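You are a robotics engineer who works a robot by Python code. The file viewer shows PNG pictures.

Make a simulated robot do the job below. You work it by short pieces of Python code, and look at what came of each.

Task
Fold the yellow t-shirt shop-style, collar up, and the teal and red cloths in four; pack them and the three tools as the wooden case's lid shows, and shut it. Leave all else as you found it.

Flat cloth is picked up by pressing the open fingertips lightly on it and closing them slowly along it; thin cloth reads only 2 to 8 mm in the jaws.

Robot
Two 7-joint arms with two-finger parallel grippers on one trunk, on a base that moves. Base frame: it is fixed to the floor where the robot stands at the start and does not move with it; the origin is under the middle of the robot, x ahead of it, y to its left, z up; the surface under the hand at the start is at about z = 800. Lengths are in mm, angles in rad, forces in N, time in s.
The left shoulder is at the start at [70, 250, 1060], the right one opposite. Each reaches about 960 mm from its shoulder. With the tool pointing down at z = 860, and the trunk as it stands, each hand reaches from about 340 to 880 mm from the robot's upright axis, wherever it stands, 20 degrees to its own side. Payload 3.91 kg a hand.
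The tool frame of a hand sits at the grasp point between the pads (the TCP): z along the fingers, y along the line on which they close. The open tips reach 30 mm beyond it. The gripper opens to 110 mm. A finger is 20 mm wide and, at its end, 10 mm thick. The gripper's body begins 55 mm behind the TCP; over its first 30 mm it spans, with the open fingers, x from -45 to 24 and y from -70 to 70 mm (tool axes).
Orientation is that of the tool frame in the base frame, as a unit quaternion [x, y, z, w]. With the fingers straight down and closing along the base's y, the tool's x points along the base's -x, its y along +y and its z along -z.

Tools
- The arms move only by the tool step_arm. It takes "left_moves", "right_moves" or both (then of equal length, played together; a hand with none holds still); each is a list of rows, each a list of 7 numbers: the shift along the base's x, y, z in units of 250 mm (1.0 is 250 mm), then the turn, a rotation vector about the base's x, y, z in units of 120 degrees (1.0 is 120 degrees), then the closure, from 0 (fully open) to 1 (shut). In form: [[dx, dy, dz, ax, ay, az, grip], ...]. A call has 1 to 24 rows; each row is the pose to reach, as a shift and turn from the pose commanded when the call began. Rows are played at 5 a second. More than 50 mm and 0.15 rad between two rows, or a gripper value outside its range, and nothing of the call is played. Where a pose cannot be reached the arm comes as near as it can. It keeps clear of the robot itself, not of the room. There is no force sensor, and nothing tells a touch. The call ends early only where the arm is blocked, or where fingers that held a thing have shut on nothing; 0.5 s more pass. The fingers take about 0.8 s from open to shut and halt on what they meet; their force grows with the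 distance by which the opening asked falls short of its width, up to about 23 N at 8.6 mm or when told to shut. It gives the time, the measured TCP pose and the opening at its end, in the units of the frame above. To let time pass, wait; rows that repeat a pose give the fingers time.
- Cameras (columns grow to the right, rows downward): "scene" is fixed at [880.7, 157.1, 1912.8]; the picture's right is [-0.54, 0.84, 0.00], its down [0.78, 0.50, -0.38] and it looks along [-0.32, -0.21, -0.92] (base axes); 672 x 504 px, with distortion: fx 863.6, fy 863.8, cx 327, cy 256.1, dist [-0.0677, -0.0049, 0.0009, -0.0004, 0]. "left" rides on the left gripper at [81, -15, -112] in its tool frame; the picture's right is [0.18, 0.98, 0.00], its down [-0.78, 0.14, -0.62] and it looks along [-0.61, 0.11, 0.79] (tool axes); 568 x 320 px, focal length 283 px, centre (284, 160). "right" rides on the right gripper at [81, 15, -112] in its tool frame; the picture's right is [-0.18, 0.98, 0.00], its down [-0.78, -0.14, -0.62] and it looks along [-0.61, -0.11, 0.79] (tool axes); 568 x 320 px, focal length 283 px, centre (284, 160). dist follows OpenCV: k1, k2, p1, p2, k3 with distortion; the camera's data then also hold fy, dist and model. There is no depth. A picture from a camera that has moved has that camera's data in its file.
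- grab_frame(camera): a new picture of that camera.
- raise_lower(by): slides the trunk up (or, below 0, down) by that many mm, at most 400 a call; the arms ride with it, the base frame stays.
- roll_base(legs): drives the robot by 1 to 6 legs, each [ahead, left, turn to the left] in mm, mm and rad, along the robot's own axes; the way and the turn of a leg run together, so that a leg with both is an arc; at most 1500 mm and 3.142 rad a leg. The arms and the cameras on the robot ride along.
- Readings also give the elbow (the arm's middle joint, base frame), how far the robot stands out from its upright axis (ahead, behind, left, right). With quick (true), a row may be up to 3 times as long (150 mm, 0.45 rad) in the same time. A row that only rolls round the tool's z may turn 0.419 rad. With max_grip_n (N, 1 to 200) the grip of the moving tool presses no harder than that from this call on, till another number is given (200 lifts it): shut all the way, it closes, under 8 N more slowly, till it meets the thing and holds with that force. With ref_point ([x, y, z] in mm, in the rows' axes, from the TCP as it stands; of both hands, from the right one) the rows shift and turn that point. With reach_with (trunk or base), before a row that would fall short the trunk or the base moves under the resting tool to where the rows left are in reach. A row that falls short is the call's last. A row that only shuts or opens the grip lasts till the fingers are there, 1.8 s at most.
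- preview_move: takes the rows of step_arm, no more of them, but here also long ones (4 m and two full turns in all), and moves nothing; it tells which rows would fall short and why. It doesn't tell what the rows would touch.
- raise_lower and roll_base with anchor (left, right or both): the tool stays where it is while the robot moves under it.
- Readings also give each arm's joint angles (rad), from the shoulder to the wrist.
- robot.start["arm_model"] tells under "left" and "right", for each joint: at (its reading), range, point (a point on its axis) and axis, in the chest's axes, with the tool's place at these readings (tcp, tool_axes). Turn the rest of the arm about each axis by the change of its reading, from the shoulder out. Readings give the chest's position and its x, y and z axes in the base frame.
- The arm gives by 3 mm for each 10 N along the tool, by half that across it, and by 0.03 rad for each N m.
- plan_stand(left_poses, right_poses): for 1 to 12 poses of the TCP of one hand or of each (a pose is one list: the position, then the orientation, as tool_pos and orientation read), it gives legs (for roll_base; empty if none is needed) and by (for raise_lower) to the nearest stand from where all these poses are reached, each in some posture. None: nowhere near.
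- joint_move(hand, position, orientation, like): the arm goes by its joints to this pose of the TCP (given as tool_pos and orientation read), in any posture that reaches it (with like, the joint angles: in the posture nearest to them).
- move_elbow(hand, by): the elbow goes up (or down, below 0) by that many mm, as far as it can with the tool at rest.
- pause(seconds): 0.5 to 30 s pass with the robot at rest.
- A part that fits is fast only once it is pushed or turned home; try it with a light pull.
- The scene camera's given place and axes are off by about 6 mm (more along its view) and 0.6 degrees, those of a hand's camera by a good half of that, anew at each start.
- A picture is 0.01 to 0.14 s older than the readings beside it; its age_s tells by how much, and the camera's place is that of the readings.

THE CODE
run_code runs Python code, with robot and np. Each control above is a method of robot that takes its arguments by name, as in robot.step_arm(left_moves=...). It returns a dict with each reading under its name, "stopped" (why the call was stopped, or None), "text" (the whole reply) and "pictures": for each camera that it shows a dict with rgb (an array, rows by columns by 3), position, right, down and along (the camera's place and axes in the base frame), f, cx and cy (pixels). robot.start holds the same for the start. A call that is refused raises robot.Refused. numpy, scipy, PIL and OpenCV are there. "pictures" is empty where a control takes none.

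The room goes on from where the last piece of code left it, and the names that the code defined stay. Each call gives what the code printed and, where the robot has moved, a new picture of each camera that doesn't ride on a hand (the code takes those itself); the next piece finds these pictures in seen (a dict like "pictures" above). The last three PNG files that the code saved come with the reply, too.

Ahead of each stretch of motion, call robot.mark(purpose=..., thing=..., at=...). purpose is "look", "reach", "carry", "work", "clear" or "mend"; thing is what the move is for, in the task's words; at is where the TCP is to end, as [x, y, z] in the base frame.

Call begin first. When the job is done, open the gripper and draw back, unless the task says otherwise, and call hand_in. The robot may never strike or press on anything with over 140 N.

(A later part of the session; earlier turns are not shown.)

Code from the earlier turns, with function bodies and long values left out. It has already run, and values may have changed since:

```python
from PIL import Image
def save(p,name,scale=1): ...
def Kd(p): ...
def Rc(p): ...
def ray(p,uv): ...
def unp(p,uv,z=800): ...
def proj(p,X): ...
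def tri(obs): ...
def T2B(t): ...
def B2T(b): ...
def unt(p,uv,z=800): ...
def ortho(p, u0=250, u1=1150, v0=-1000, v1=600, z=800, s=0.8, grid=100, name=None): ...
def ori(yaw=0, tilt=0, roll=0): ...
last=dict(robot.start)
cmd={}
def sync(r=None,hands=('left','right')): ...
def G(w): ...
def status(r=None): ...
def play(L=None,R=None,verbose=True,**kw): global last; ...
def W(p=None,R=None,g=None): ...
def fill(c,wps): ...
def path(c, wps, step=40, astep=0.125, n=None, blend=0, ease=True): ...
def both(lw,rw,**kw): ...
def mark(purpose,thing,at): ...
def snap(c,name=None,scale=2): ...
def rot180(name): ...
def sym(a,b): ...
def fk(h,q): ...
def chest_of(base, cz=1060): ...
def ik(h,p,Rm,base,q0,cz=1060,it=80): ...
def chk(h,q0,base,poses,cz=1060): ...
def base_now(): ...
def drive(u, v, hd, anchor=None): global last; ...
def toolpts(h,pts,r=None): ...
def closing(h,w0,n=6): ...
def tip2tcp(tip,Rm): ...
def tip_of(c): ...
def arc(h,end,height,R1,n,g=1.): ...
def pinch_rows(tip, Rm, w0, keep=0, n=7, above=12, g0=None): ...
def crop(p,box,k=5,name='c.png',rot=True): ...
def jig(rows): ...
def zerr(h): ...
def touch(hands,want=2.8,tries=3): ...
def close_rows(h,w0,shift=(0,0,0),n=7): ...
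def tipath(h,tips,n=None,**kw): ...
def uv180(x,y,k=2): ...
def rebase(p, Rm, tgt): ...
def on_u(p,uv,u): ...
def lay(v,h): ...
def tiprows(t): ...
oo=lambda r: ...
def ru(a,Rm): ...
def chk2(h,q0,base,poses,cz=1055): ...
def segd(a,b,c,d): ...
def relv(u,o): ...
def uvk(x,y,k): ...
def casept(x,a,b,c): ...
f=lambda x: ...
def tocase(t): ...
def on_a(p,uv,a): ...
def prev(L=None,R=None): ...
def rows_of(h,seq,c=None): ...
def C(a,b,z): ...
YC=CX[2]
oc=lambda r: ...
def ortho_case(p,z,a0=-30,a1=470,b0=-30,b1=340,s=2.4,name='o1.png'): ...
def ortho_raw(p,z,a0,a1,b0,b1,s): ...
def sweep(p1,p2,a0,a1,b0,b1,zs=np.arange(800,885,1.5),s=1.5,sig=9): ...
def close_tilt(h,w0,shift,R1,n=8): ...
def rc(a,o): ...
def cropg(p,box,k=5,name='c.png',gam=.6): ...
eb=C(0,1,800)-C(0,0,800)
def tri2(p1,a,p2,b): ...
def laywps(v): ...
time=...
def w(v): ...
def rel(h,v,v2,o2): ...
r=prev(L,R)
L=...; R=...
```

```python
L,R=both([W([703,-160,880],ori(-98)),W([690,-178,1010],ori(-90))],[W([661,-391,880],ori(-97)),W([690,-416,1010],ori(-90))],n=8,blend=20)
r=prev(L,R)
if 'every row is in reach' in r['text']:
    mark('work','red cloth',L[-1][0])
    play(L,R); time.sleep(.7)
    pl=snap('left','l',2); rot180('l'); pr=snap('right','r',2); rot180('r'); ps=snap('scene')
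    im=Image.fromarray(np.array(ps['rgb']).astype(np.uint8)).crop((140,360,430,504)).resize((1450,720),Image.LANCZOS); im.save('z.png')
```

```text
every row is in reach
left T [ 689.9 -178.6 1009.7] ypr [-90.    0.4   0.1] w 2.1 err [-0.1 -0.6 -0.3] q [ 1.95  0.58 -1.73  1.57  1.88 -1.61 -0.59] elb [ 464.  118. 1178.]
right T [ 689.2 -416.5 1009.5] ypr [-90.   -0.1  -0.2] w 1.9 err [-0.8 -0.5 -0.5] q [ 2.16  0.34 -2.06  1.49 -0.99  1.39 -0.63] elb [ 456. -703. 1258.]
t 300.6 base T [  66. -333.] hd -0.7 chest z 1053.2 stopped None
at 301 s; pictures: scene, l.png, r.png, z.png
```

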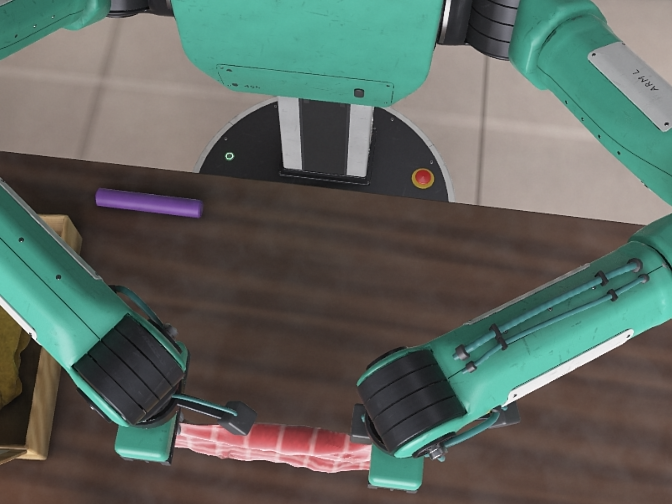

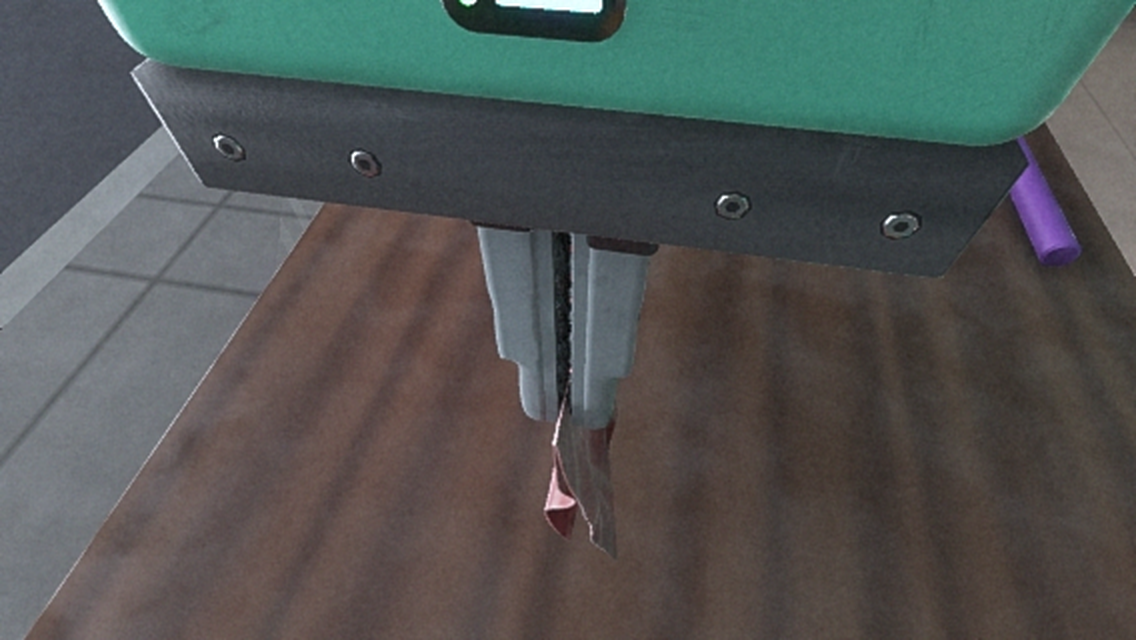

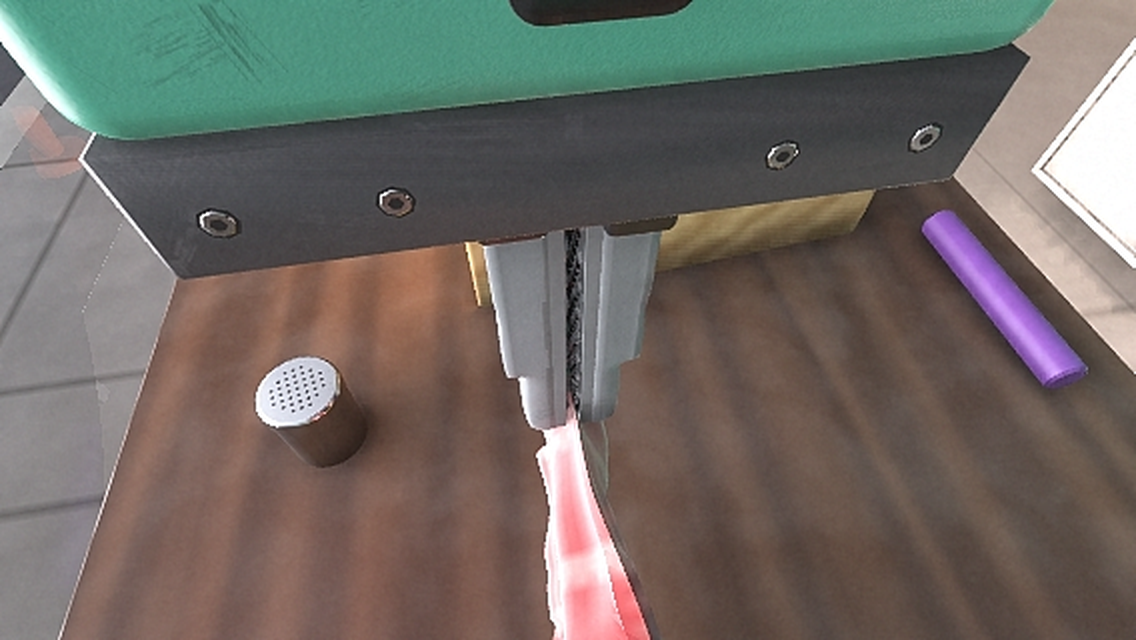

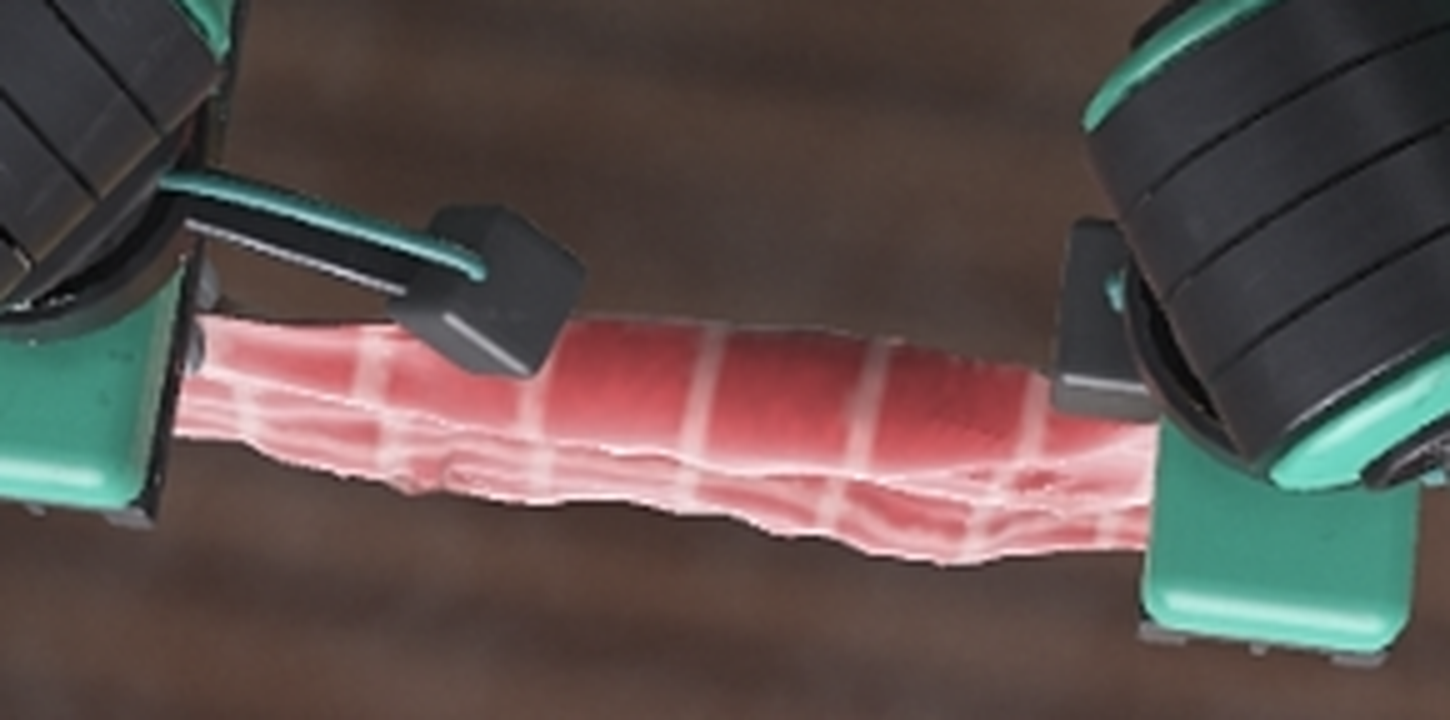

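```python
def w(v): return [([655,v,938],ori(-90,0,5),1.),([585,v,868],ori(-90,0,18),1.),([515,v,811],ori(-90,0,30),1.)]
L=tipath('left',w(-176),n=10,blend=20);R=tipath('right',w(-418),n=10,blend=20)
r=prev(L,R)
if 'every row is in reach' in r['text']:
    mark('work','red cloth',L[-1][0])
    play(L,R)
    pl=snap('left','l',2); rot180('l'); pr=snap('right','r',2); rot180('r'); ps=snap('scene')
    a=ortho(ps,460,720,-480,-120,z=803,s=3,grid=50,name='o.png')
```

```text
every row is in reach
left T [ 499.3 -177.1  836.8] ypr [-89.9   0.5  29.9] w 2.1 err [-0.7 -1.1 -0.2] q [ 1.79  0.76 -1.99  2.5   0.92 -1.4   0.29] elb [ 440.  176. 1110.]
right T [ 498.8 -417.7  836.5] ypr [-89.7  -0.3  29.9] w 1.9 err [-1.2  0.3 -0.5] q [ 2.12  0.31 -2.26  2.4  -2.11  1.1   0.64] elb [ 469. -692. 1244.]
t 303.5 base T [  66. -333.] hd -0.7 chest z 1052.8 stopped None
at 303 s; pictures: scene, l.png, r.png, o.png
```

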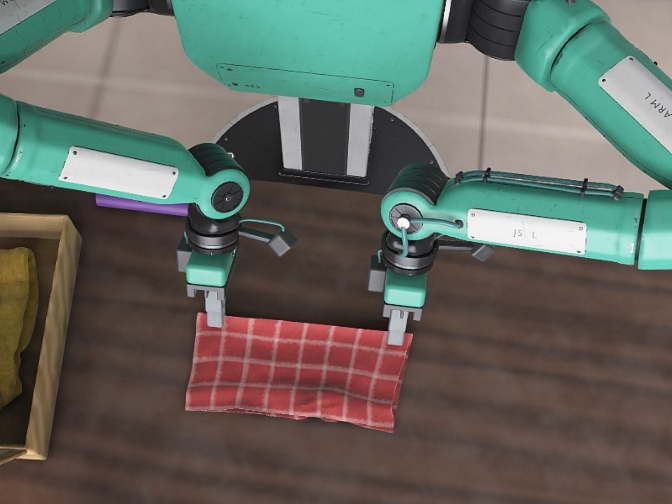

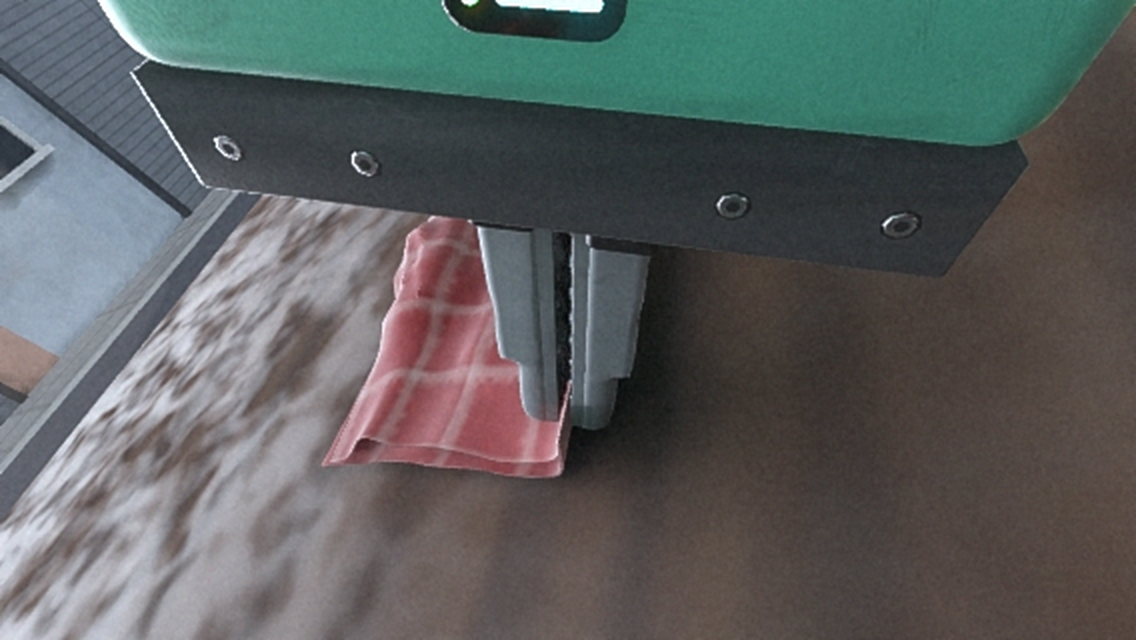

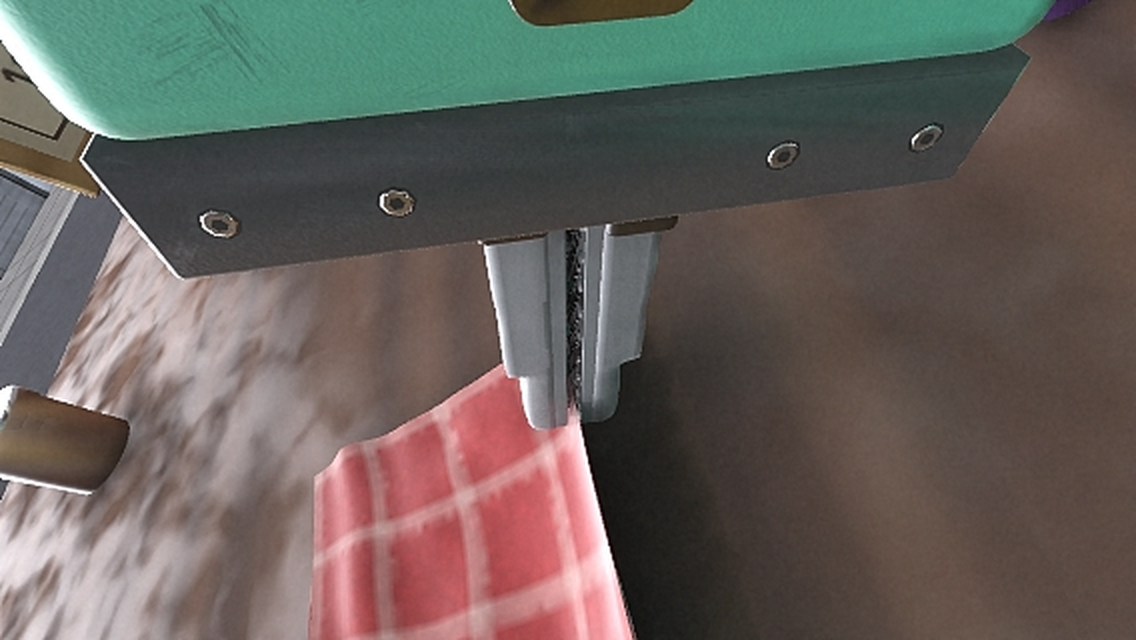

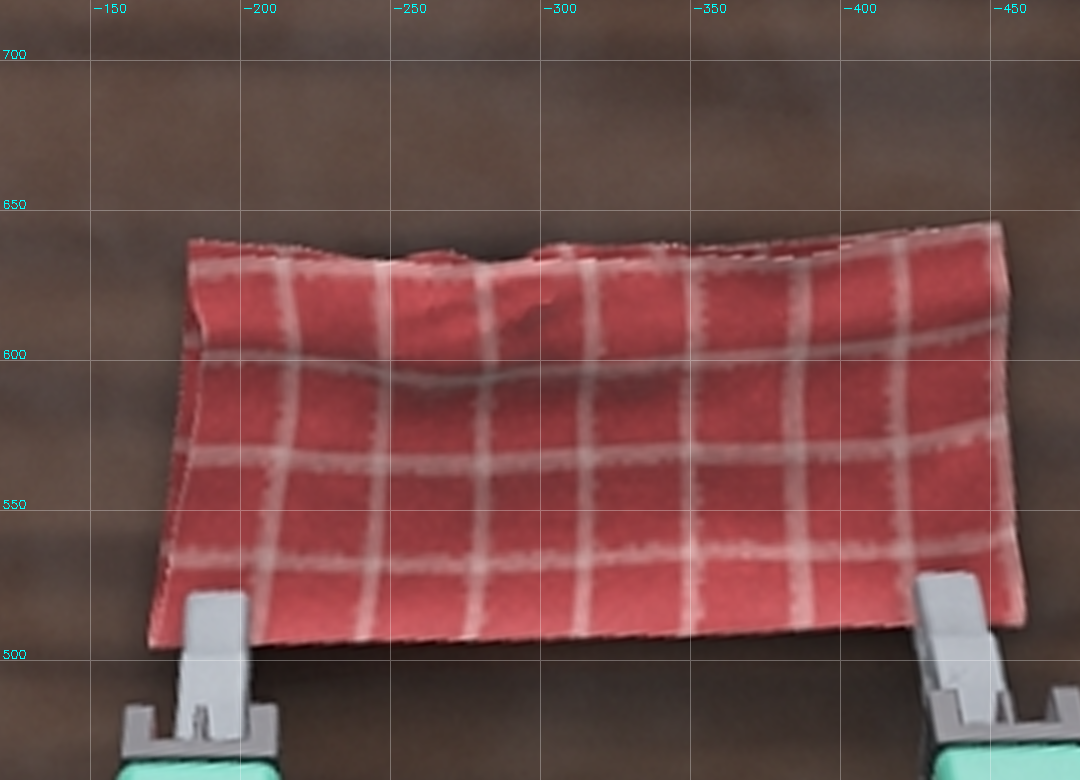

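```python
qL=np.array(last['left_joints']) if 'left_joints' in last else None
print([k for k in last.keys()])
```

```text
['stopped', 'text', 't', 'left_tool_pos', 'left_orientation', 'left_gripper_width', 'left_joint angles', 'left_elbow', 'right_tool_pos', 'right_orientation', 'right_gripper_width', 'right_joint angles', 'right_elbow', "left joints allow a turn about the tool's z of", "right joints allow a turn about the tool's z of", 'trunk travel left (down, up)', 'robot x, y, heading', 'stands out', 'chest position', 'chest axes', 'pictures']
at 303 s; pictures: none, as the robot has not moved
```

```python
qL=np.array(last['left_joint angles']);qR=np.array(last['right_joint angles'])
print(qL,qR)
print([ (j['range']) for j in robot.start['arm_model']['right']['joints']] if 'joints' in robot.start['arm_model']['right'] else robot.start['arm_model']['right'])
b0=tuple(base_now())
def seq(h,q,items):
    res=[]
    for base,p,o in items:
        q,e,a,el=ik(h,np.array(p,float),o,base,q,1055)
        c,Rb=chest_of(base,1055);pts=fk(h,q)[2];wr=B2T(c+Rb@pts[5])
        print(h,np.round(p),'q',q.round(2),'err',round(e),round(a,2),'elb',el.round(0),'wr',wr.round(0));res.append((el,wr))
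    return res
for near,far in (('right','left'),('left','right')):
  for bc in ((66,-900,0),):
    print('near',near,bc)
    oN2=ori(YC,13);oF2=ori(-180+YC,13)
    q={'left':qL,'right':qR}
    A=seq(near,q[near],[(b0,[510,-310,900],ori(-45,13)),(b0,[510,-305,830],ori(0,13)),(b0,[510,-305,1050],ori(0,13)),(bc,tip2tcp(C(412,35,965),oN2),oN2),(bc,tip2tcp(C(290,35,835),rc(-30,oN2)),rc(-30,oN2)),(bc,tip2tcp(C(290,35,835),rc(30,oN2)),rc(30,oN2))])
    B=seq(far,q[far],[(b0,[620,-310,900],ori(-135,13)),(b0,[630,-305,830],ori(-180,13)),(b0,[630,-305,1050],ori(-180,13)),(bc,tip2tcp(C(412,141,965),oF2),oF2),(bc,tip2tcp(C(290,141,835),rc(-30,oF2)),rc(-30,oF2)),(bc,tip2tcp(C(290,141,835),rc(30,oF2)),rc(30,oF2))])
    print([round(segd(a[0],a[1],b[0],b[1])) for a,b in zip(A,B)])
```

```text
[ 1.787  0.759 -1.991  2.499  0.92  -1.4    0.293] [ 2.121  0.307 -2.264  2.403 -2.11   1.101  0.635]
{'at': [1.76505, 1.02538, -1.48789, 2.23088, -1.33238, 1.70519, -1.91969], 'range': [[-1.15192, 2.96706], [-0.40143, 2.56563], [-2.56563, 2.56563], [0.03491, 2.51327], [-2.86234, 2.86234], [-2.00713, 2.00713], [-3.00197, 3.00197]], 'point': [[66.1, -174.2, 0.6], [66.1, -249.8, 0.6], [127.1, -352.4, 12.9], [285.9, -581.4, 46.4], [343.7, -478.2, 66.9], [428.0, -243.5, 100.6], [428.0, -243.5, 45.6]], 'axis': [[0.0, -1.0, 0.0002], [0.1966, -0.0002, -0.9805], [0.5086, -0.8549, 0.1021], [-0.2654, -0.0428, 0.9632], [0.3351, 0.9326, 0.1338], [-0.9411, 0.338, 0.001], [-0.001, 0.0001, -1.0]], 'slides': [False, False, False, False, False, False, False], 'tcp': [427.8, -243.5, -89.4], 'tool_axes': [[-1.0, -0.0041, 0.001], [-0.0041, 1.0, 0.0001], [-0.001, 0.0001, -1.0]]}
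near right (66, -900, 0)
right [ 510 -310  900] q [ 2.2   0.05 -2.07  1.97 -1.23  1.14 -0.7 ] err 0 0.0 elb [ 464. -592. 1285.] wr [ 480. -280. 1085.]
right [ 510 -305  830] q [ 2.06  0.08 -2.13  2.05 -1.57  0.97 -1.26] err 0 0.0 elb [ 493. -602. 1235.] wr [ 467. -305. 1015.]
right [ 510 -305 1050] q [ 2.35  0.23 -1.86  1.94 -1.1   1.26 -1.6 ] err 0 0.0 elb [ 417. -660. 1330.] wr [ 467. -305. 1235.]
right [  473. -1038.   994.] q [ 2.38  0.69 -2.01  2.35 -1.27  1.23 -1.71] err 0 0.0 elb [  364. -1392.  1281.] wr [  431. -1042.  1179.]
right [ 463. -902.  860.] q [ 2.17 -0.13 -2.11  2.05 -1.31  1.37 -1.37] err 0 0.0 elb [  469. -1082.  1270.] wr [ 413. -813. 1021.]
right [ 465. -931.  860.] q [ 2.    0.58 -2.14  2.4  -1.99  0.63 -1.15] err 0 0.0 elb [  454. -1355.  1191.] wr [  429. -1027.  1021.]
left [ 620 -310  900] q [ 1.81  0.42 -1.81  1.67  1.99 -1.32 -1.18] err 0 0.0 elb [ 506.   58. 1139.] wr [ 650. -280. 1085.]
left [ 630 -305  830] q [ 1.67  0.34 -1.82  1.55  1.89 -1.45 -1.97] err 0 0.0 elb [ 524.   26. 1090.] wr [ 673. -305. 1015.]
left [ 630 -305 1050] q [ 1.95  0.33 -1.65  1.45  2.13 -1.75 -1.98] err 0 0.0 elb [ 501.   21. 1196.] wr [ 673. -305. 1235.]
left [  592. -1029.   994.] q [ 1.88 -0.01 -1.67  1.31  2.13 -1.6  -1.76] err 0 0.0 elb [ 519. -674. 1178.] wr [  635. -1026.  1179.]
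left [ 582. -893.  860.] q [ 1.57  0.57 -1.66  1.83  1.94 -1.05 -1.98] err 0 0.0 elb [ 487. -452. 1054.] wr [ 617. -797. 1021.]
left [ 584. -922.  860.] q [ 1.79 -0.02 -1.96  1.4   2.02 -1.78 -1.69] err 0 0.0 elb [ 529. -675. 1138.] wr [  634. -1011.  1021.]
[157, 188, 182, 199, 197, 200]
near left (66, -900, 0)
left [ 510 -310  900] q [ 1.73  0.51 -1.64  2.18  1.51 -1.35  0.91] err 0 0.0 elb [ 498.   89. 1111.] wr [ 480. -280. 1085.]
left [ 510 -305  830] q [ 1.64  0.42 -1.76  2.17  1.31 -1.45  1.79] err 0 0.0 elb [ 515.   57. 1078.] wr [ 467. -305. 1015.]
left [ 510 -305 1050] q [ 1.96  0.44 -1.46  2.05  1.79 -1.66  1.65] err 0 0.0 elb [ 484.   63. 1200.] wr [ 467. -305. 1235.]
left [  473. -1038.   994.] q [ 1.93 -0.03 -1.54  1.82  1.72 -1.58  1.92] err 0 0.0 elb [ 511. -680. 1199.] wr [  431. -1042.  1179.]
left [ 463. -902.  860.] q [ 1.6   0.56 -1.73  2.39  1.05 -1.07  2.1 ] err 0 0.0 elb [ 487. -453. 1065.] wr [ 413. -813. 1021.]
left [ 465. -931.  860.] q [ 1.86 -0.07 -1.89  1.91  1.73 -1.73  1.92] err 0 0.0 elb [ 521. -697. 1163.] wr [  429. -1027.  1021.]
right [ 620 -310  900] q [ 2.    0.06 -2.08  1.47 -0.96  1.4   0.37] err 0 0.0 elb [ 502. -594. 1215.] wr [ 650. -280. 1085.]
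right [ 630 -305  830] q [ 1.93  0.05 -2.2   1.43 -0.84  1.17  1.02] err 0 0.0 elb [ 514. -593. 1186.] wr [ 673. -305. 1015.]
right [ 630 -305 1050] q [ 2.2   0.09 -2.04  1.33 -0.66  1.53  0.98] err 0 0.0 elb [ 463. -607. 1284.] wr [ 673. -305. 1235.]
right [  592. -1029.   994.] q [ 2.25  0.47 -2.16  1.74 -0.82  1.42  0.88] err 0 0.0 elb [  428. -1318.  1275.] wr [  635. -1026.  1179.]
right [ 582. -893.  860.] q [ 2.05 -0.14 -2.29  1.48 -0.88  1.51  1.19] err 0 0.0 elb [  492. -1078.  1228.] wr [ 617. -797. 1021.]
right [ 584. -922.  860.] q [ 1.84  0.5  -2.03  1.78 -0.83  0.92  0.77] err 0 0.0 elb [  486. -1327.  1146.] wr [  634. -1011.  1021.]
[156, 186, 169, 161, 188, 182]
at 303 s; pictures: none, as the robot has not moved
```

```python
from scipy.spatial import cKDTree
def hand_pts(h):
    pts=[]
    for x in np.linspace(-45,26,6):
        for y in np.linspace(-72,72,11):
            for z in np.linspace(-55,-125,5): pts.append((x,y,z))
    for x in (-62,-54):
        for y in np.linspace(-20,20,3):
            for z in (-85,-105,-125): pts.append((x,y,z))
    for z in np.linspace(-125,-240,7):
        for a in np.linspace(0,2*np.pi,16,endpoint=False): pts.append((52*np.cos(a),52*np.sin(a),z))
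    s_=-1 if h=='left' else 1
    for dx in (-20,20):
        for dy in (-18,18):
            for dz in (-22,14): pts.append((85+dx,15*s_+dy,-116+dz))
    for y in (-25,25):
        for z in np.linspace(-55,30,5): pts+= [(-10,y,z),(10,y,z)]
    return np.array(pts,float)
HP={h:hand_pts(h) for h in ('left','right')}
def cloud(h,pose): return pose[0]+B2T(pose[1].apply(HP[h]))
def gap(L,R): 
    n=max(len(L),len(R));L=L+[L[-1]]*(n-len(L));R=R+[R[-1]]*(n-len(R))
    return [int(cKDTree(cloud('left',a)).query(cloud('right',b))[0].min()) for a,b in zip(L,R)]
oN2=ori(0,13);oF2=ori(-180,13)
def rel2(h,wps,n):
    t=tip_of(cmd[h]);o=cmd[h][1]
    a=tiprows([(t+[-4,0,4],o,G(14)),(t+[-10,0,10],o,G(26)),(t+[-24,0,32],o,G(30))])
    return a+path(a[-1],wps,n=n,blend=25)
L=rel2('left',[W([520,-180,905],ori(-110,3,15),G(44)),W([640,-215,915],ori(-165,10),G(44)),W(tip2tcp([630,-306,850],oF2),oF2,G(44))],16)
R=rel2('right',[W([470,-415,905],ori(-70,3,15),G(44)),W([475,-385,915],ori(-15,10),G(44)),W(tip2tcp([518,-306,850],oN2),oN2,G(44))],16)
print(gap(L,R))
r=prev(L,R)
if 'every row is in reach' in r['text'] and min(gap(L,R))>12:
    mark('reach','red cloth',L[-1][0])
    play(L,R)
    pl=snap('left','l',2); rot180('l'); pr=snap('right','r',2); rot180('r'); ps=snap('scene')
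    a=ortho(pl,470,680,-470,-150,z=803,s=2.4,grid=25); b=ortho(pr,470,680,-470,-150,z=803,s=2.4,grid=25)
    Image.fromarray(np.hstack([a,b])).save('o.png')
```

```text
[75, 75, 75, 75, 77, 83, 90, 97, 108, 109, 106, 109, 102, 97, 97, 93, 69, 49, 42]
left hand would fall short: row 2, 3, 4 (row 2: joint 4 at its end (1 is at the shoulder); short by 4.0 mm and 0.0 rad; another posture of the arm reaches the last pose; with reach_with the robot looks for a place from which the rows are in reach)
at 303 s; pictures: scene
```

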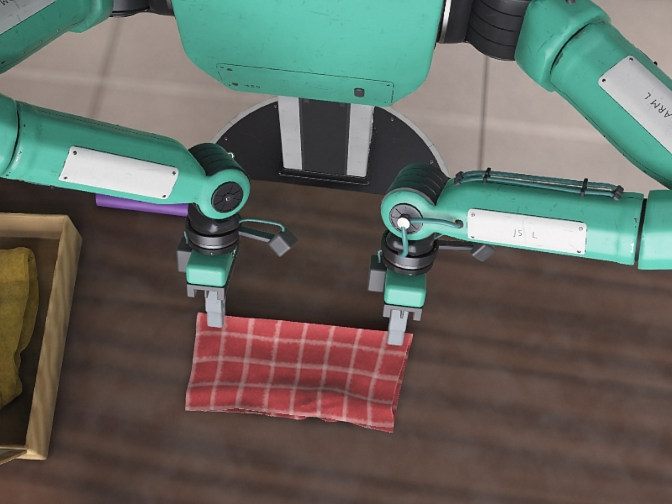

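```python
def rel2(h,wps,n):
    t=tip_of(cmd[h])
    a=tiprows([(t+[-4,0,4],ori(-90,0,28),G(14)),(t+[-11,0,10],ori(-90,0,25),G(26)),(t+[-24,0,32],ori(-90,0,20),G(30))])
    return a+path(a[-1],wps,n=n,blend=25)
L=rel2('left',[W([520,-180,905],ori(-110,3,10),G(44)),W([640,-215,915],ori(-165,10),G(44)),W(tip2tcp([630,-306,850],oF2),oF2,G(44))],16)
R=rel2('right',[W([475,-415,905],ori(-70,3,10),G(44)),W([475,-385,915],ori(-15,10),G(44)),W(tip2tcp([518,-306,850],oN2),oN2,G(44))],16)
print(gap(L,R))
r=prev(L,R)
if 'every row is in reach' in r['text'] and min(gap(L,R))>12:
    mark('reach','red cloth',L[-1][0])
    play(L,R)
    pl=snap('left','l',2); rot180('l'); pr=snap('right','r',2); rot180('r'); ps=snap('scene')
    a=ortho(pl,470,680,-470,-150,z=803,s=2.4,grid=25); b=ortho(pr,470,680,-470,-150,z=803,s=2.4,grid=25)
    Image.fromarray(np.hstack([a,b])).save('o.png')
```

```text
[75, 75, 75, 74, 74, 78, 84, 92, 103, 103, 102, 106, 98, 95, 97, 92, 68, 48, 42]
every row is in reach
left T [ 636.1 -307.4  879.1] ypr [ 1.80e+02  1.33e+01 -1.00e-01] w 43.5 err [-0.6 -1.4 -0.1] q [ 1.72  0.34 -1.74  1.54  1.93 -1.54 -1.96] elb [ 522.   26. 1107.]
right T [ 510.6 -306.1  879.1] ypr [ 0.3 13.3 -0.2] w 44.0 err [-0.7 -0.1 -0.1] q [ 2.1   0.15 -2.02  2.07 -1.48  1.08 -1.33] elb [ 481. -628. 1248.]
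t 307.7 base T [  66. -333.] hd -0.7 chest z 1052.9 stopped None
at 308 s; pictures: scene, l.png, r.png, o.png
```

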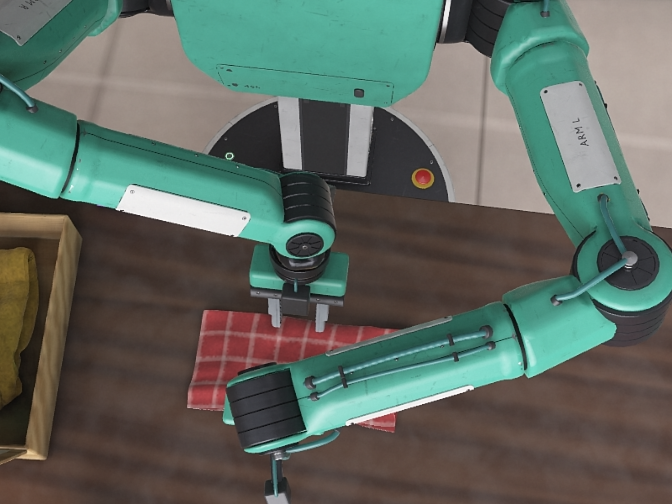

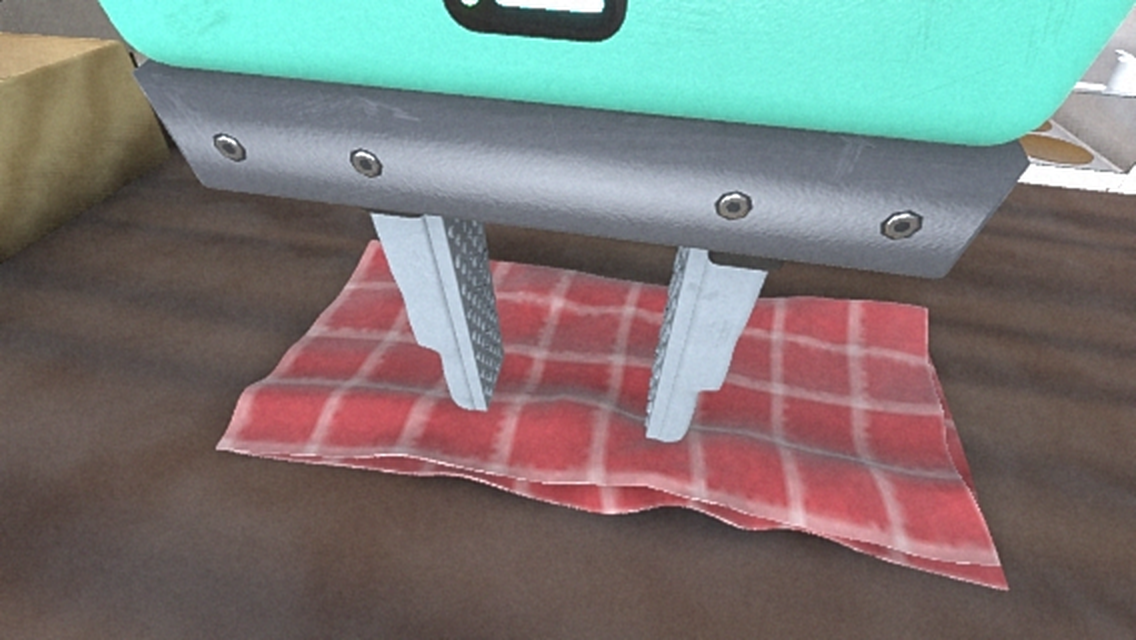

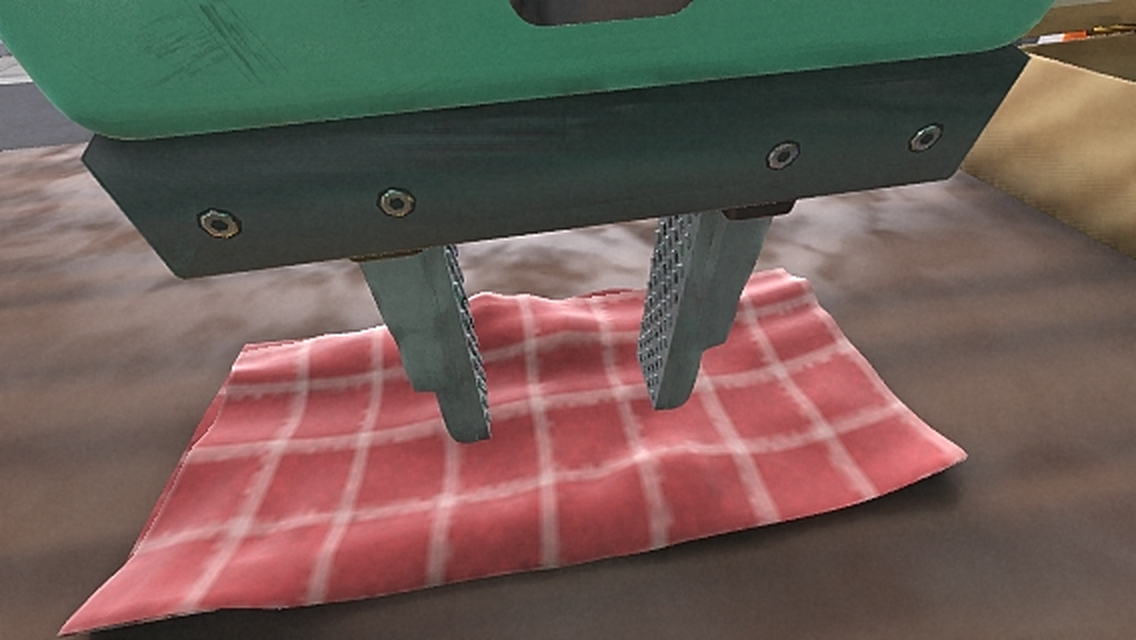

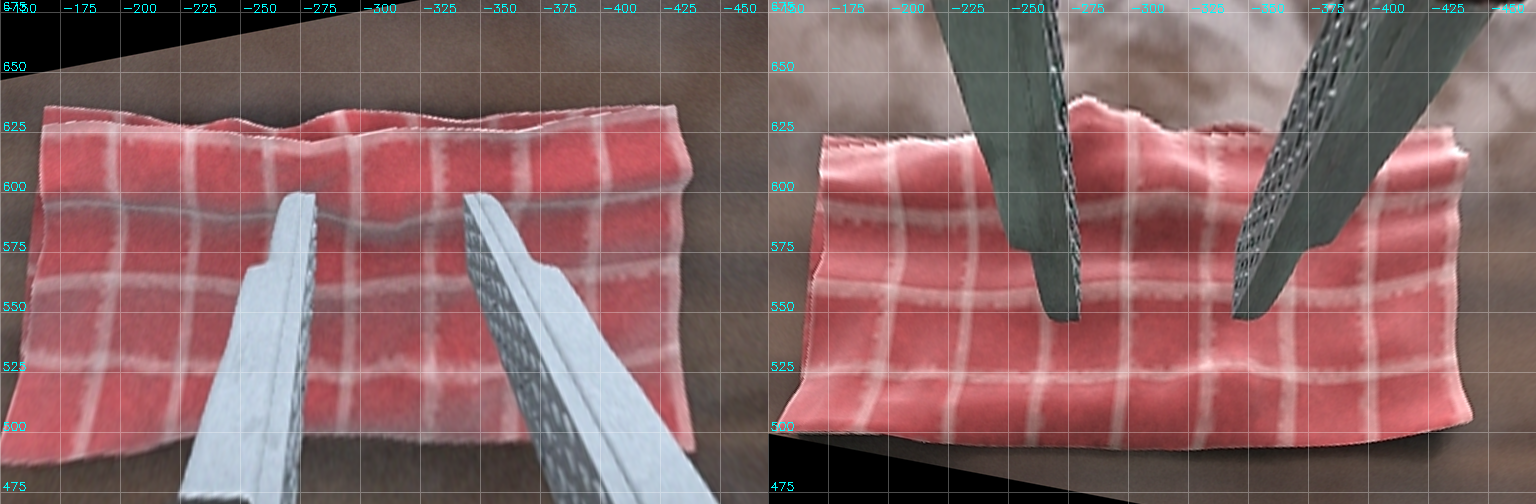

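```python
mark('reach','red cloth',[606,-298,830])
L=tipath('left',[([607,-298,822],oF2,G(44)),([607,-298,801],oF2,G(44))],n=4)
R=tipath('right',[([512,-300,822],oN2,G(44)),([512,-300,799],oN2,G(44))],n=4)
print(gap(L,R))
play(L,R,verbose=False)
touch(['left','right'],want=2.8)
mark('work','red cloth',[606,-298,830])
ok=play(close_rows('left',44,shift=(8,0,0),n=7),close_rows('right',44,shift=(8,0,0),n=7))
pl=snap('left','l',2); rot180('l'); pr=snap('right','r',2); rot180('r')
```

```text
[38, 30, 26, 26]
touch {'left': (831.5, np.float64(2.7)), 'right': (829.2, np.float64(3.6))}
left T [ 620.5 -299.2  831.2] ypr [179.9  13.3   0.3] w 2.9 err [-1.2 -1.2  2.4] q [ 1.66  0.36 -1.79  1.6   1.87 -1.46 -1.94] elb [ 520.   38. 1085.]
right T [ 511.5 -300.1  829.2] ypr [-0.1 13.1  0.3] w 3.0 err [-1.8 -0.1  3.6] q [ 2.02  0.1  -2.09  2.04 -1.6   1.03 -1.26] elb [ 498. -610. 1219.]
t 311.2 base T [  66. -333.] hd -0.7 chest z 1053.9 stopped None
at 311 s; pictures: scene, l.png, r.png
```

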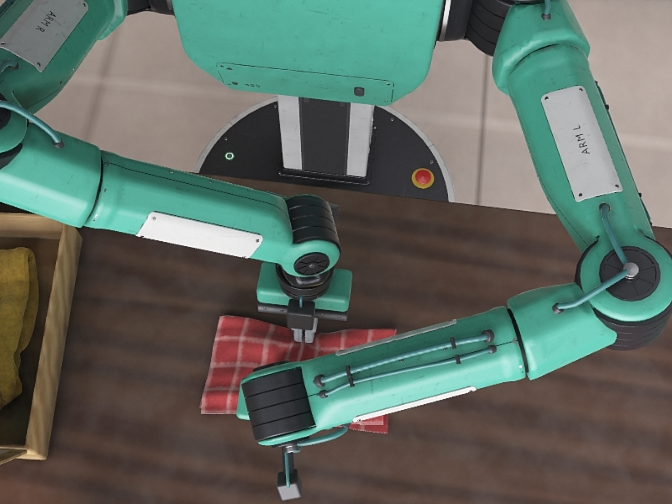

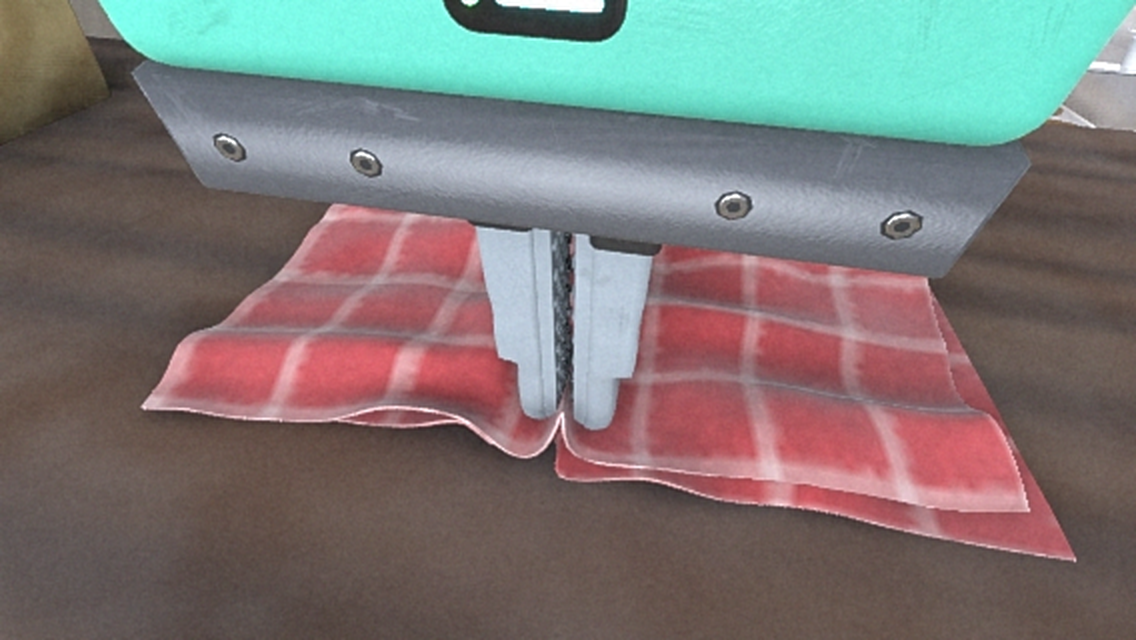

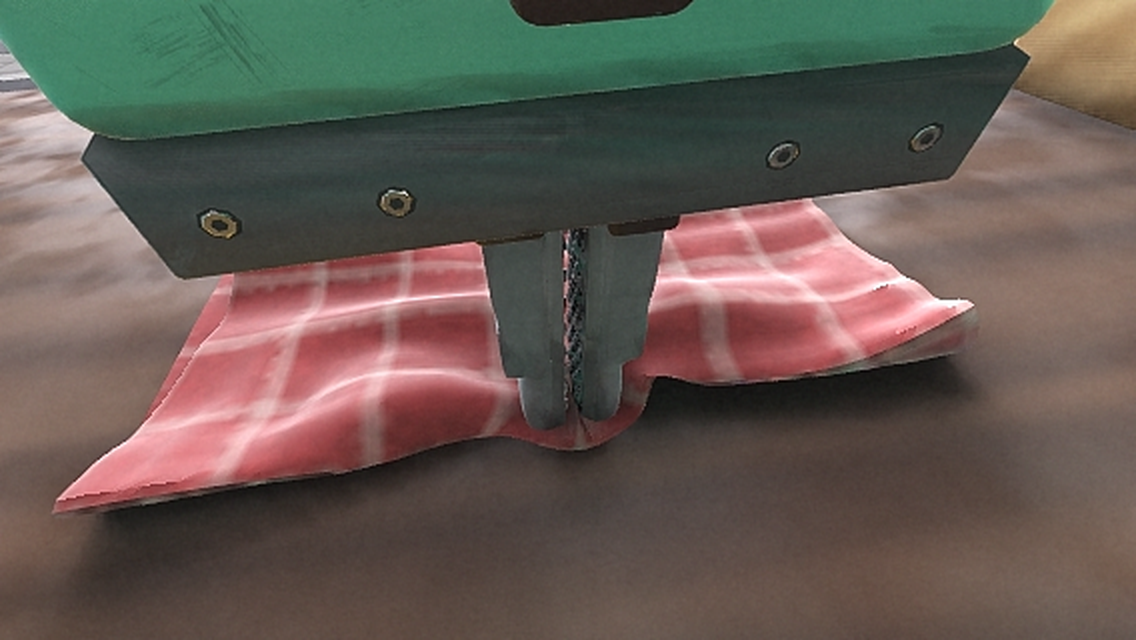

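```python
oN3=ori(YC,13);oF3=ori(-180+YC,13)
c0=np.array([567.5,-299,1045.]);d=eb/np.linalg.norm(eb)
print(d)
L=tipath('left',[([616,-298,850],oF2,1.),(c0+d*50,oF3,1.)],n=9,blend=20)
R=tipath('right',[([519,-300,850],oN2,1.),(c0-d*50,oN3,1.)],n=9,blend=20)
print(gap(L,R))
r=prev(L,R)
if 'every row is in reach' in r['text']:
    mark('work','red cloth',L[-1][0])
    play(L,R); time.sleep(.6)
    pl=snap('left','l',2); rot180('l'); pr=snap('right','r',2); rot180('r')
```

```text
[0.99701537 0.07720337 0.        ]
[26, 27, 28, 28, 29, 29, 30, 30, 30]
every row is in reach
left T [ 622.6 -295.1 1074.6] ypr [-1.757e+02  1.360e+01  1.000e-01] w 2.9 err [-1.5 -0.5  0.4] q [ 1.96  0.35 -1.6   1.46  2.15 -1.79 -1.88] elb [ 494.   33. 1201.]
right T [ 510.7 -303.7 1074.7] ypr [ 4.1 13.3  0. ] w 1.9 err [-0.2 -0.3  0.5] q [ 2.31  0.26 -1.75  1.92 -1.12  1.36 -1.66] elb [ 423. -672. 1317.]
t 313.4 base T [  66. -333.] hd -0.7 chest z 1054.0 stopped None
at 315 s; pictures: scene, l.png, r.png
```

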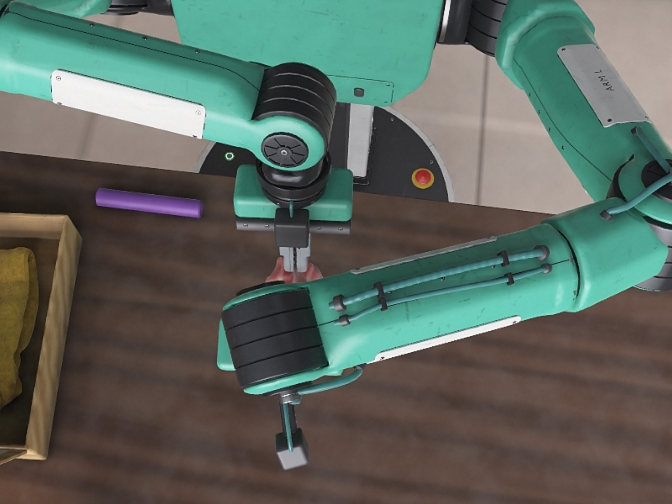

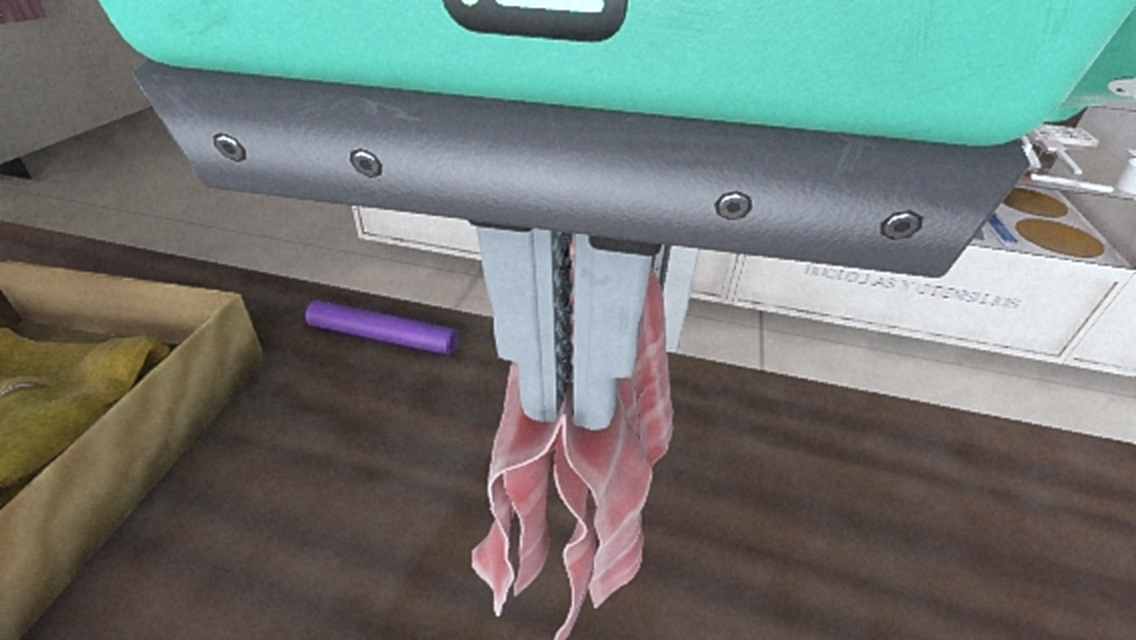

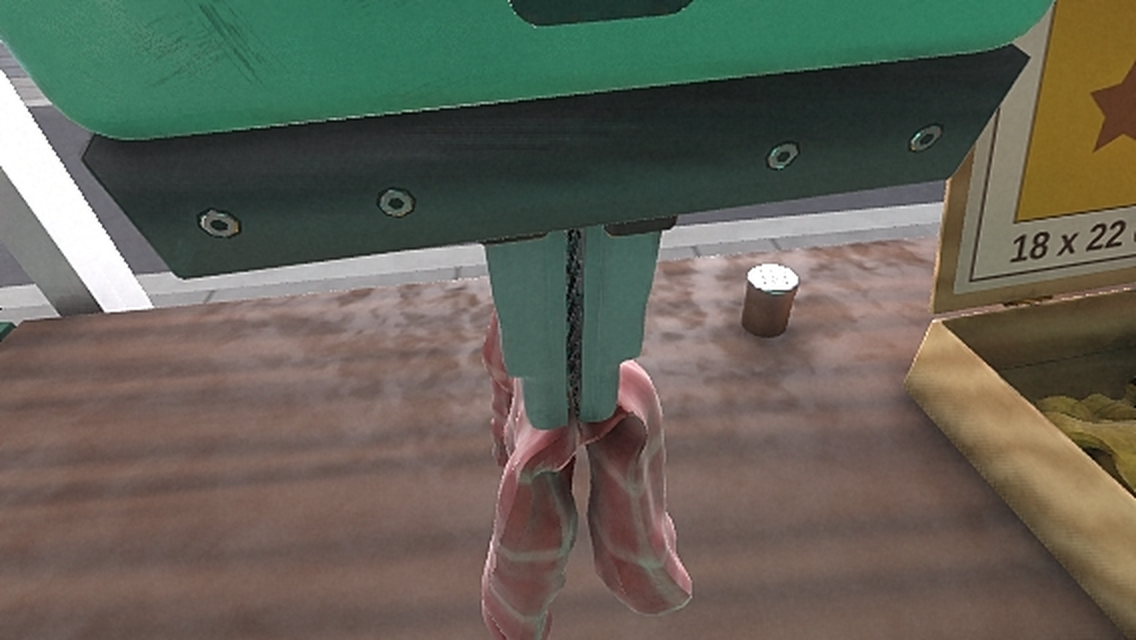

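```python
mark('carry','red cloth',[570,-800,1075])
drive(66,-825,0)
pl=snap('left','l',2); rot180('l'); pr=snap('right','r',2); rot180('r')
print(tocase(tip_of(cmd['left'])),tocase(tip_of(cmd['right'])))
a=ortho_case(pr,825,220,460,-20,320,3,'o.png')
```

```text
left T [ 623.3 -779.1 1074.7] ypr [-175.    13.6   -0. ] w 2.9 err [0. 0. 0.] q [ 1.96  0.35 -1.6   1.46  2.15 -1.79 -1.88] elb [ 490. -451. 1201.]
right T [ 511.3 -789.5 1074.7] ypr [ 5.  13.3  0.2] w 1.9 err [0. 0. 0.] q [ 2.31  0.26 -1.75  1.92 -1.12  1.36 -1.66] elb [  429. -1156.  1316.]
t 317.5 base T [  69. -822.] hd -0.0 chest z 1054.3 stopped None
[165.1172511  190.81339147 245.53711445] [166.64772946  92.26206622 245.50089782]
at 319 s; pictures: scene, l.png, r.png, o.png
```

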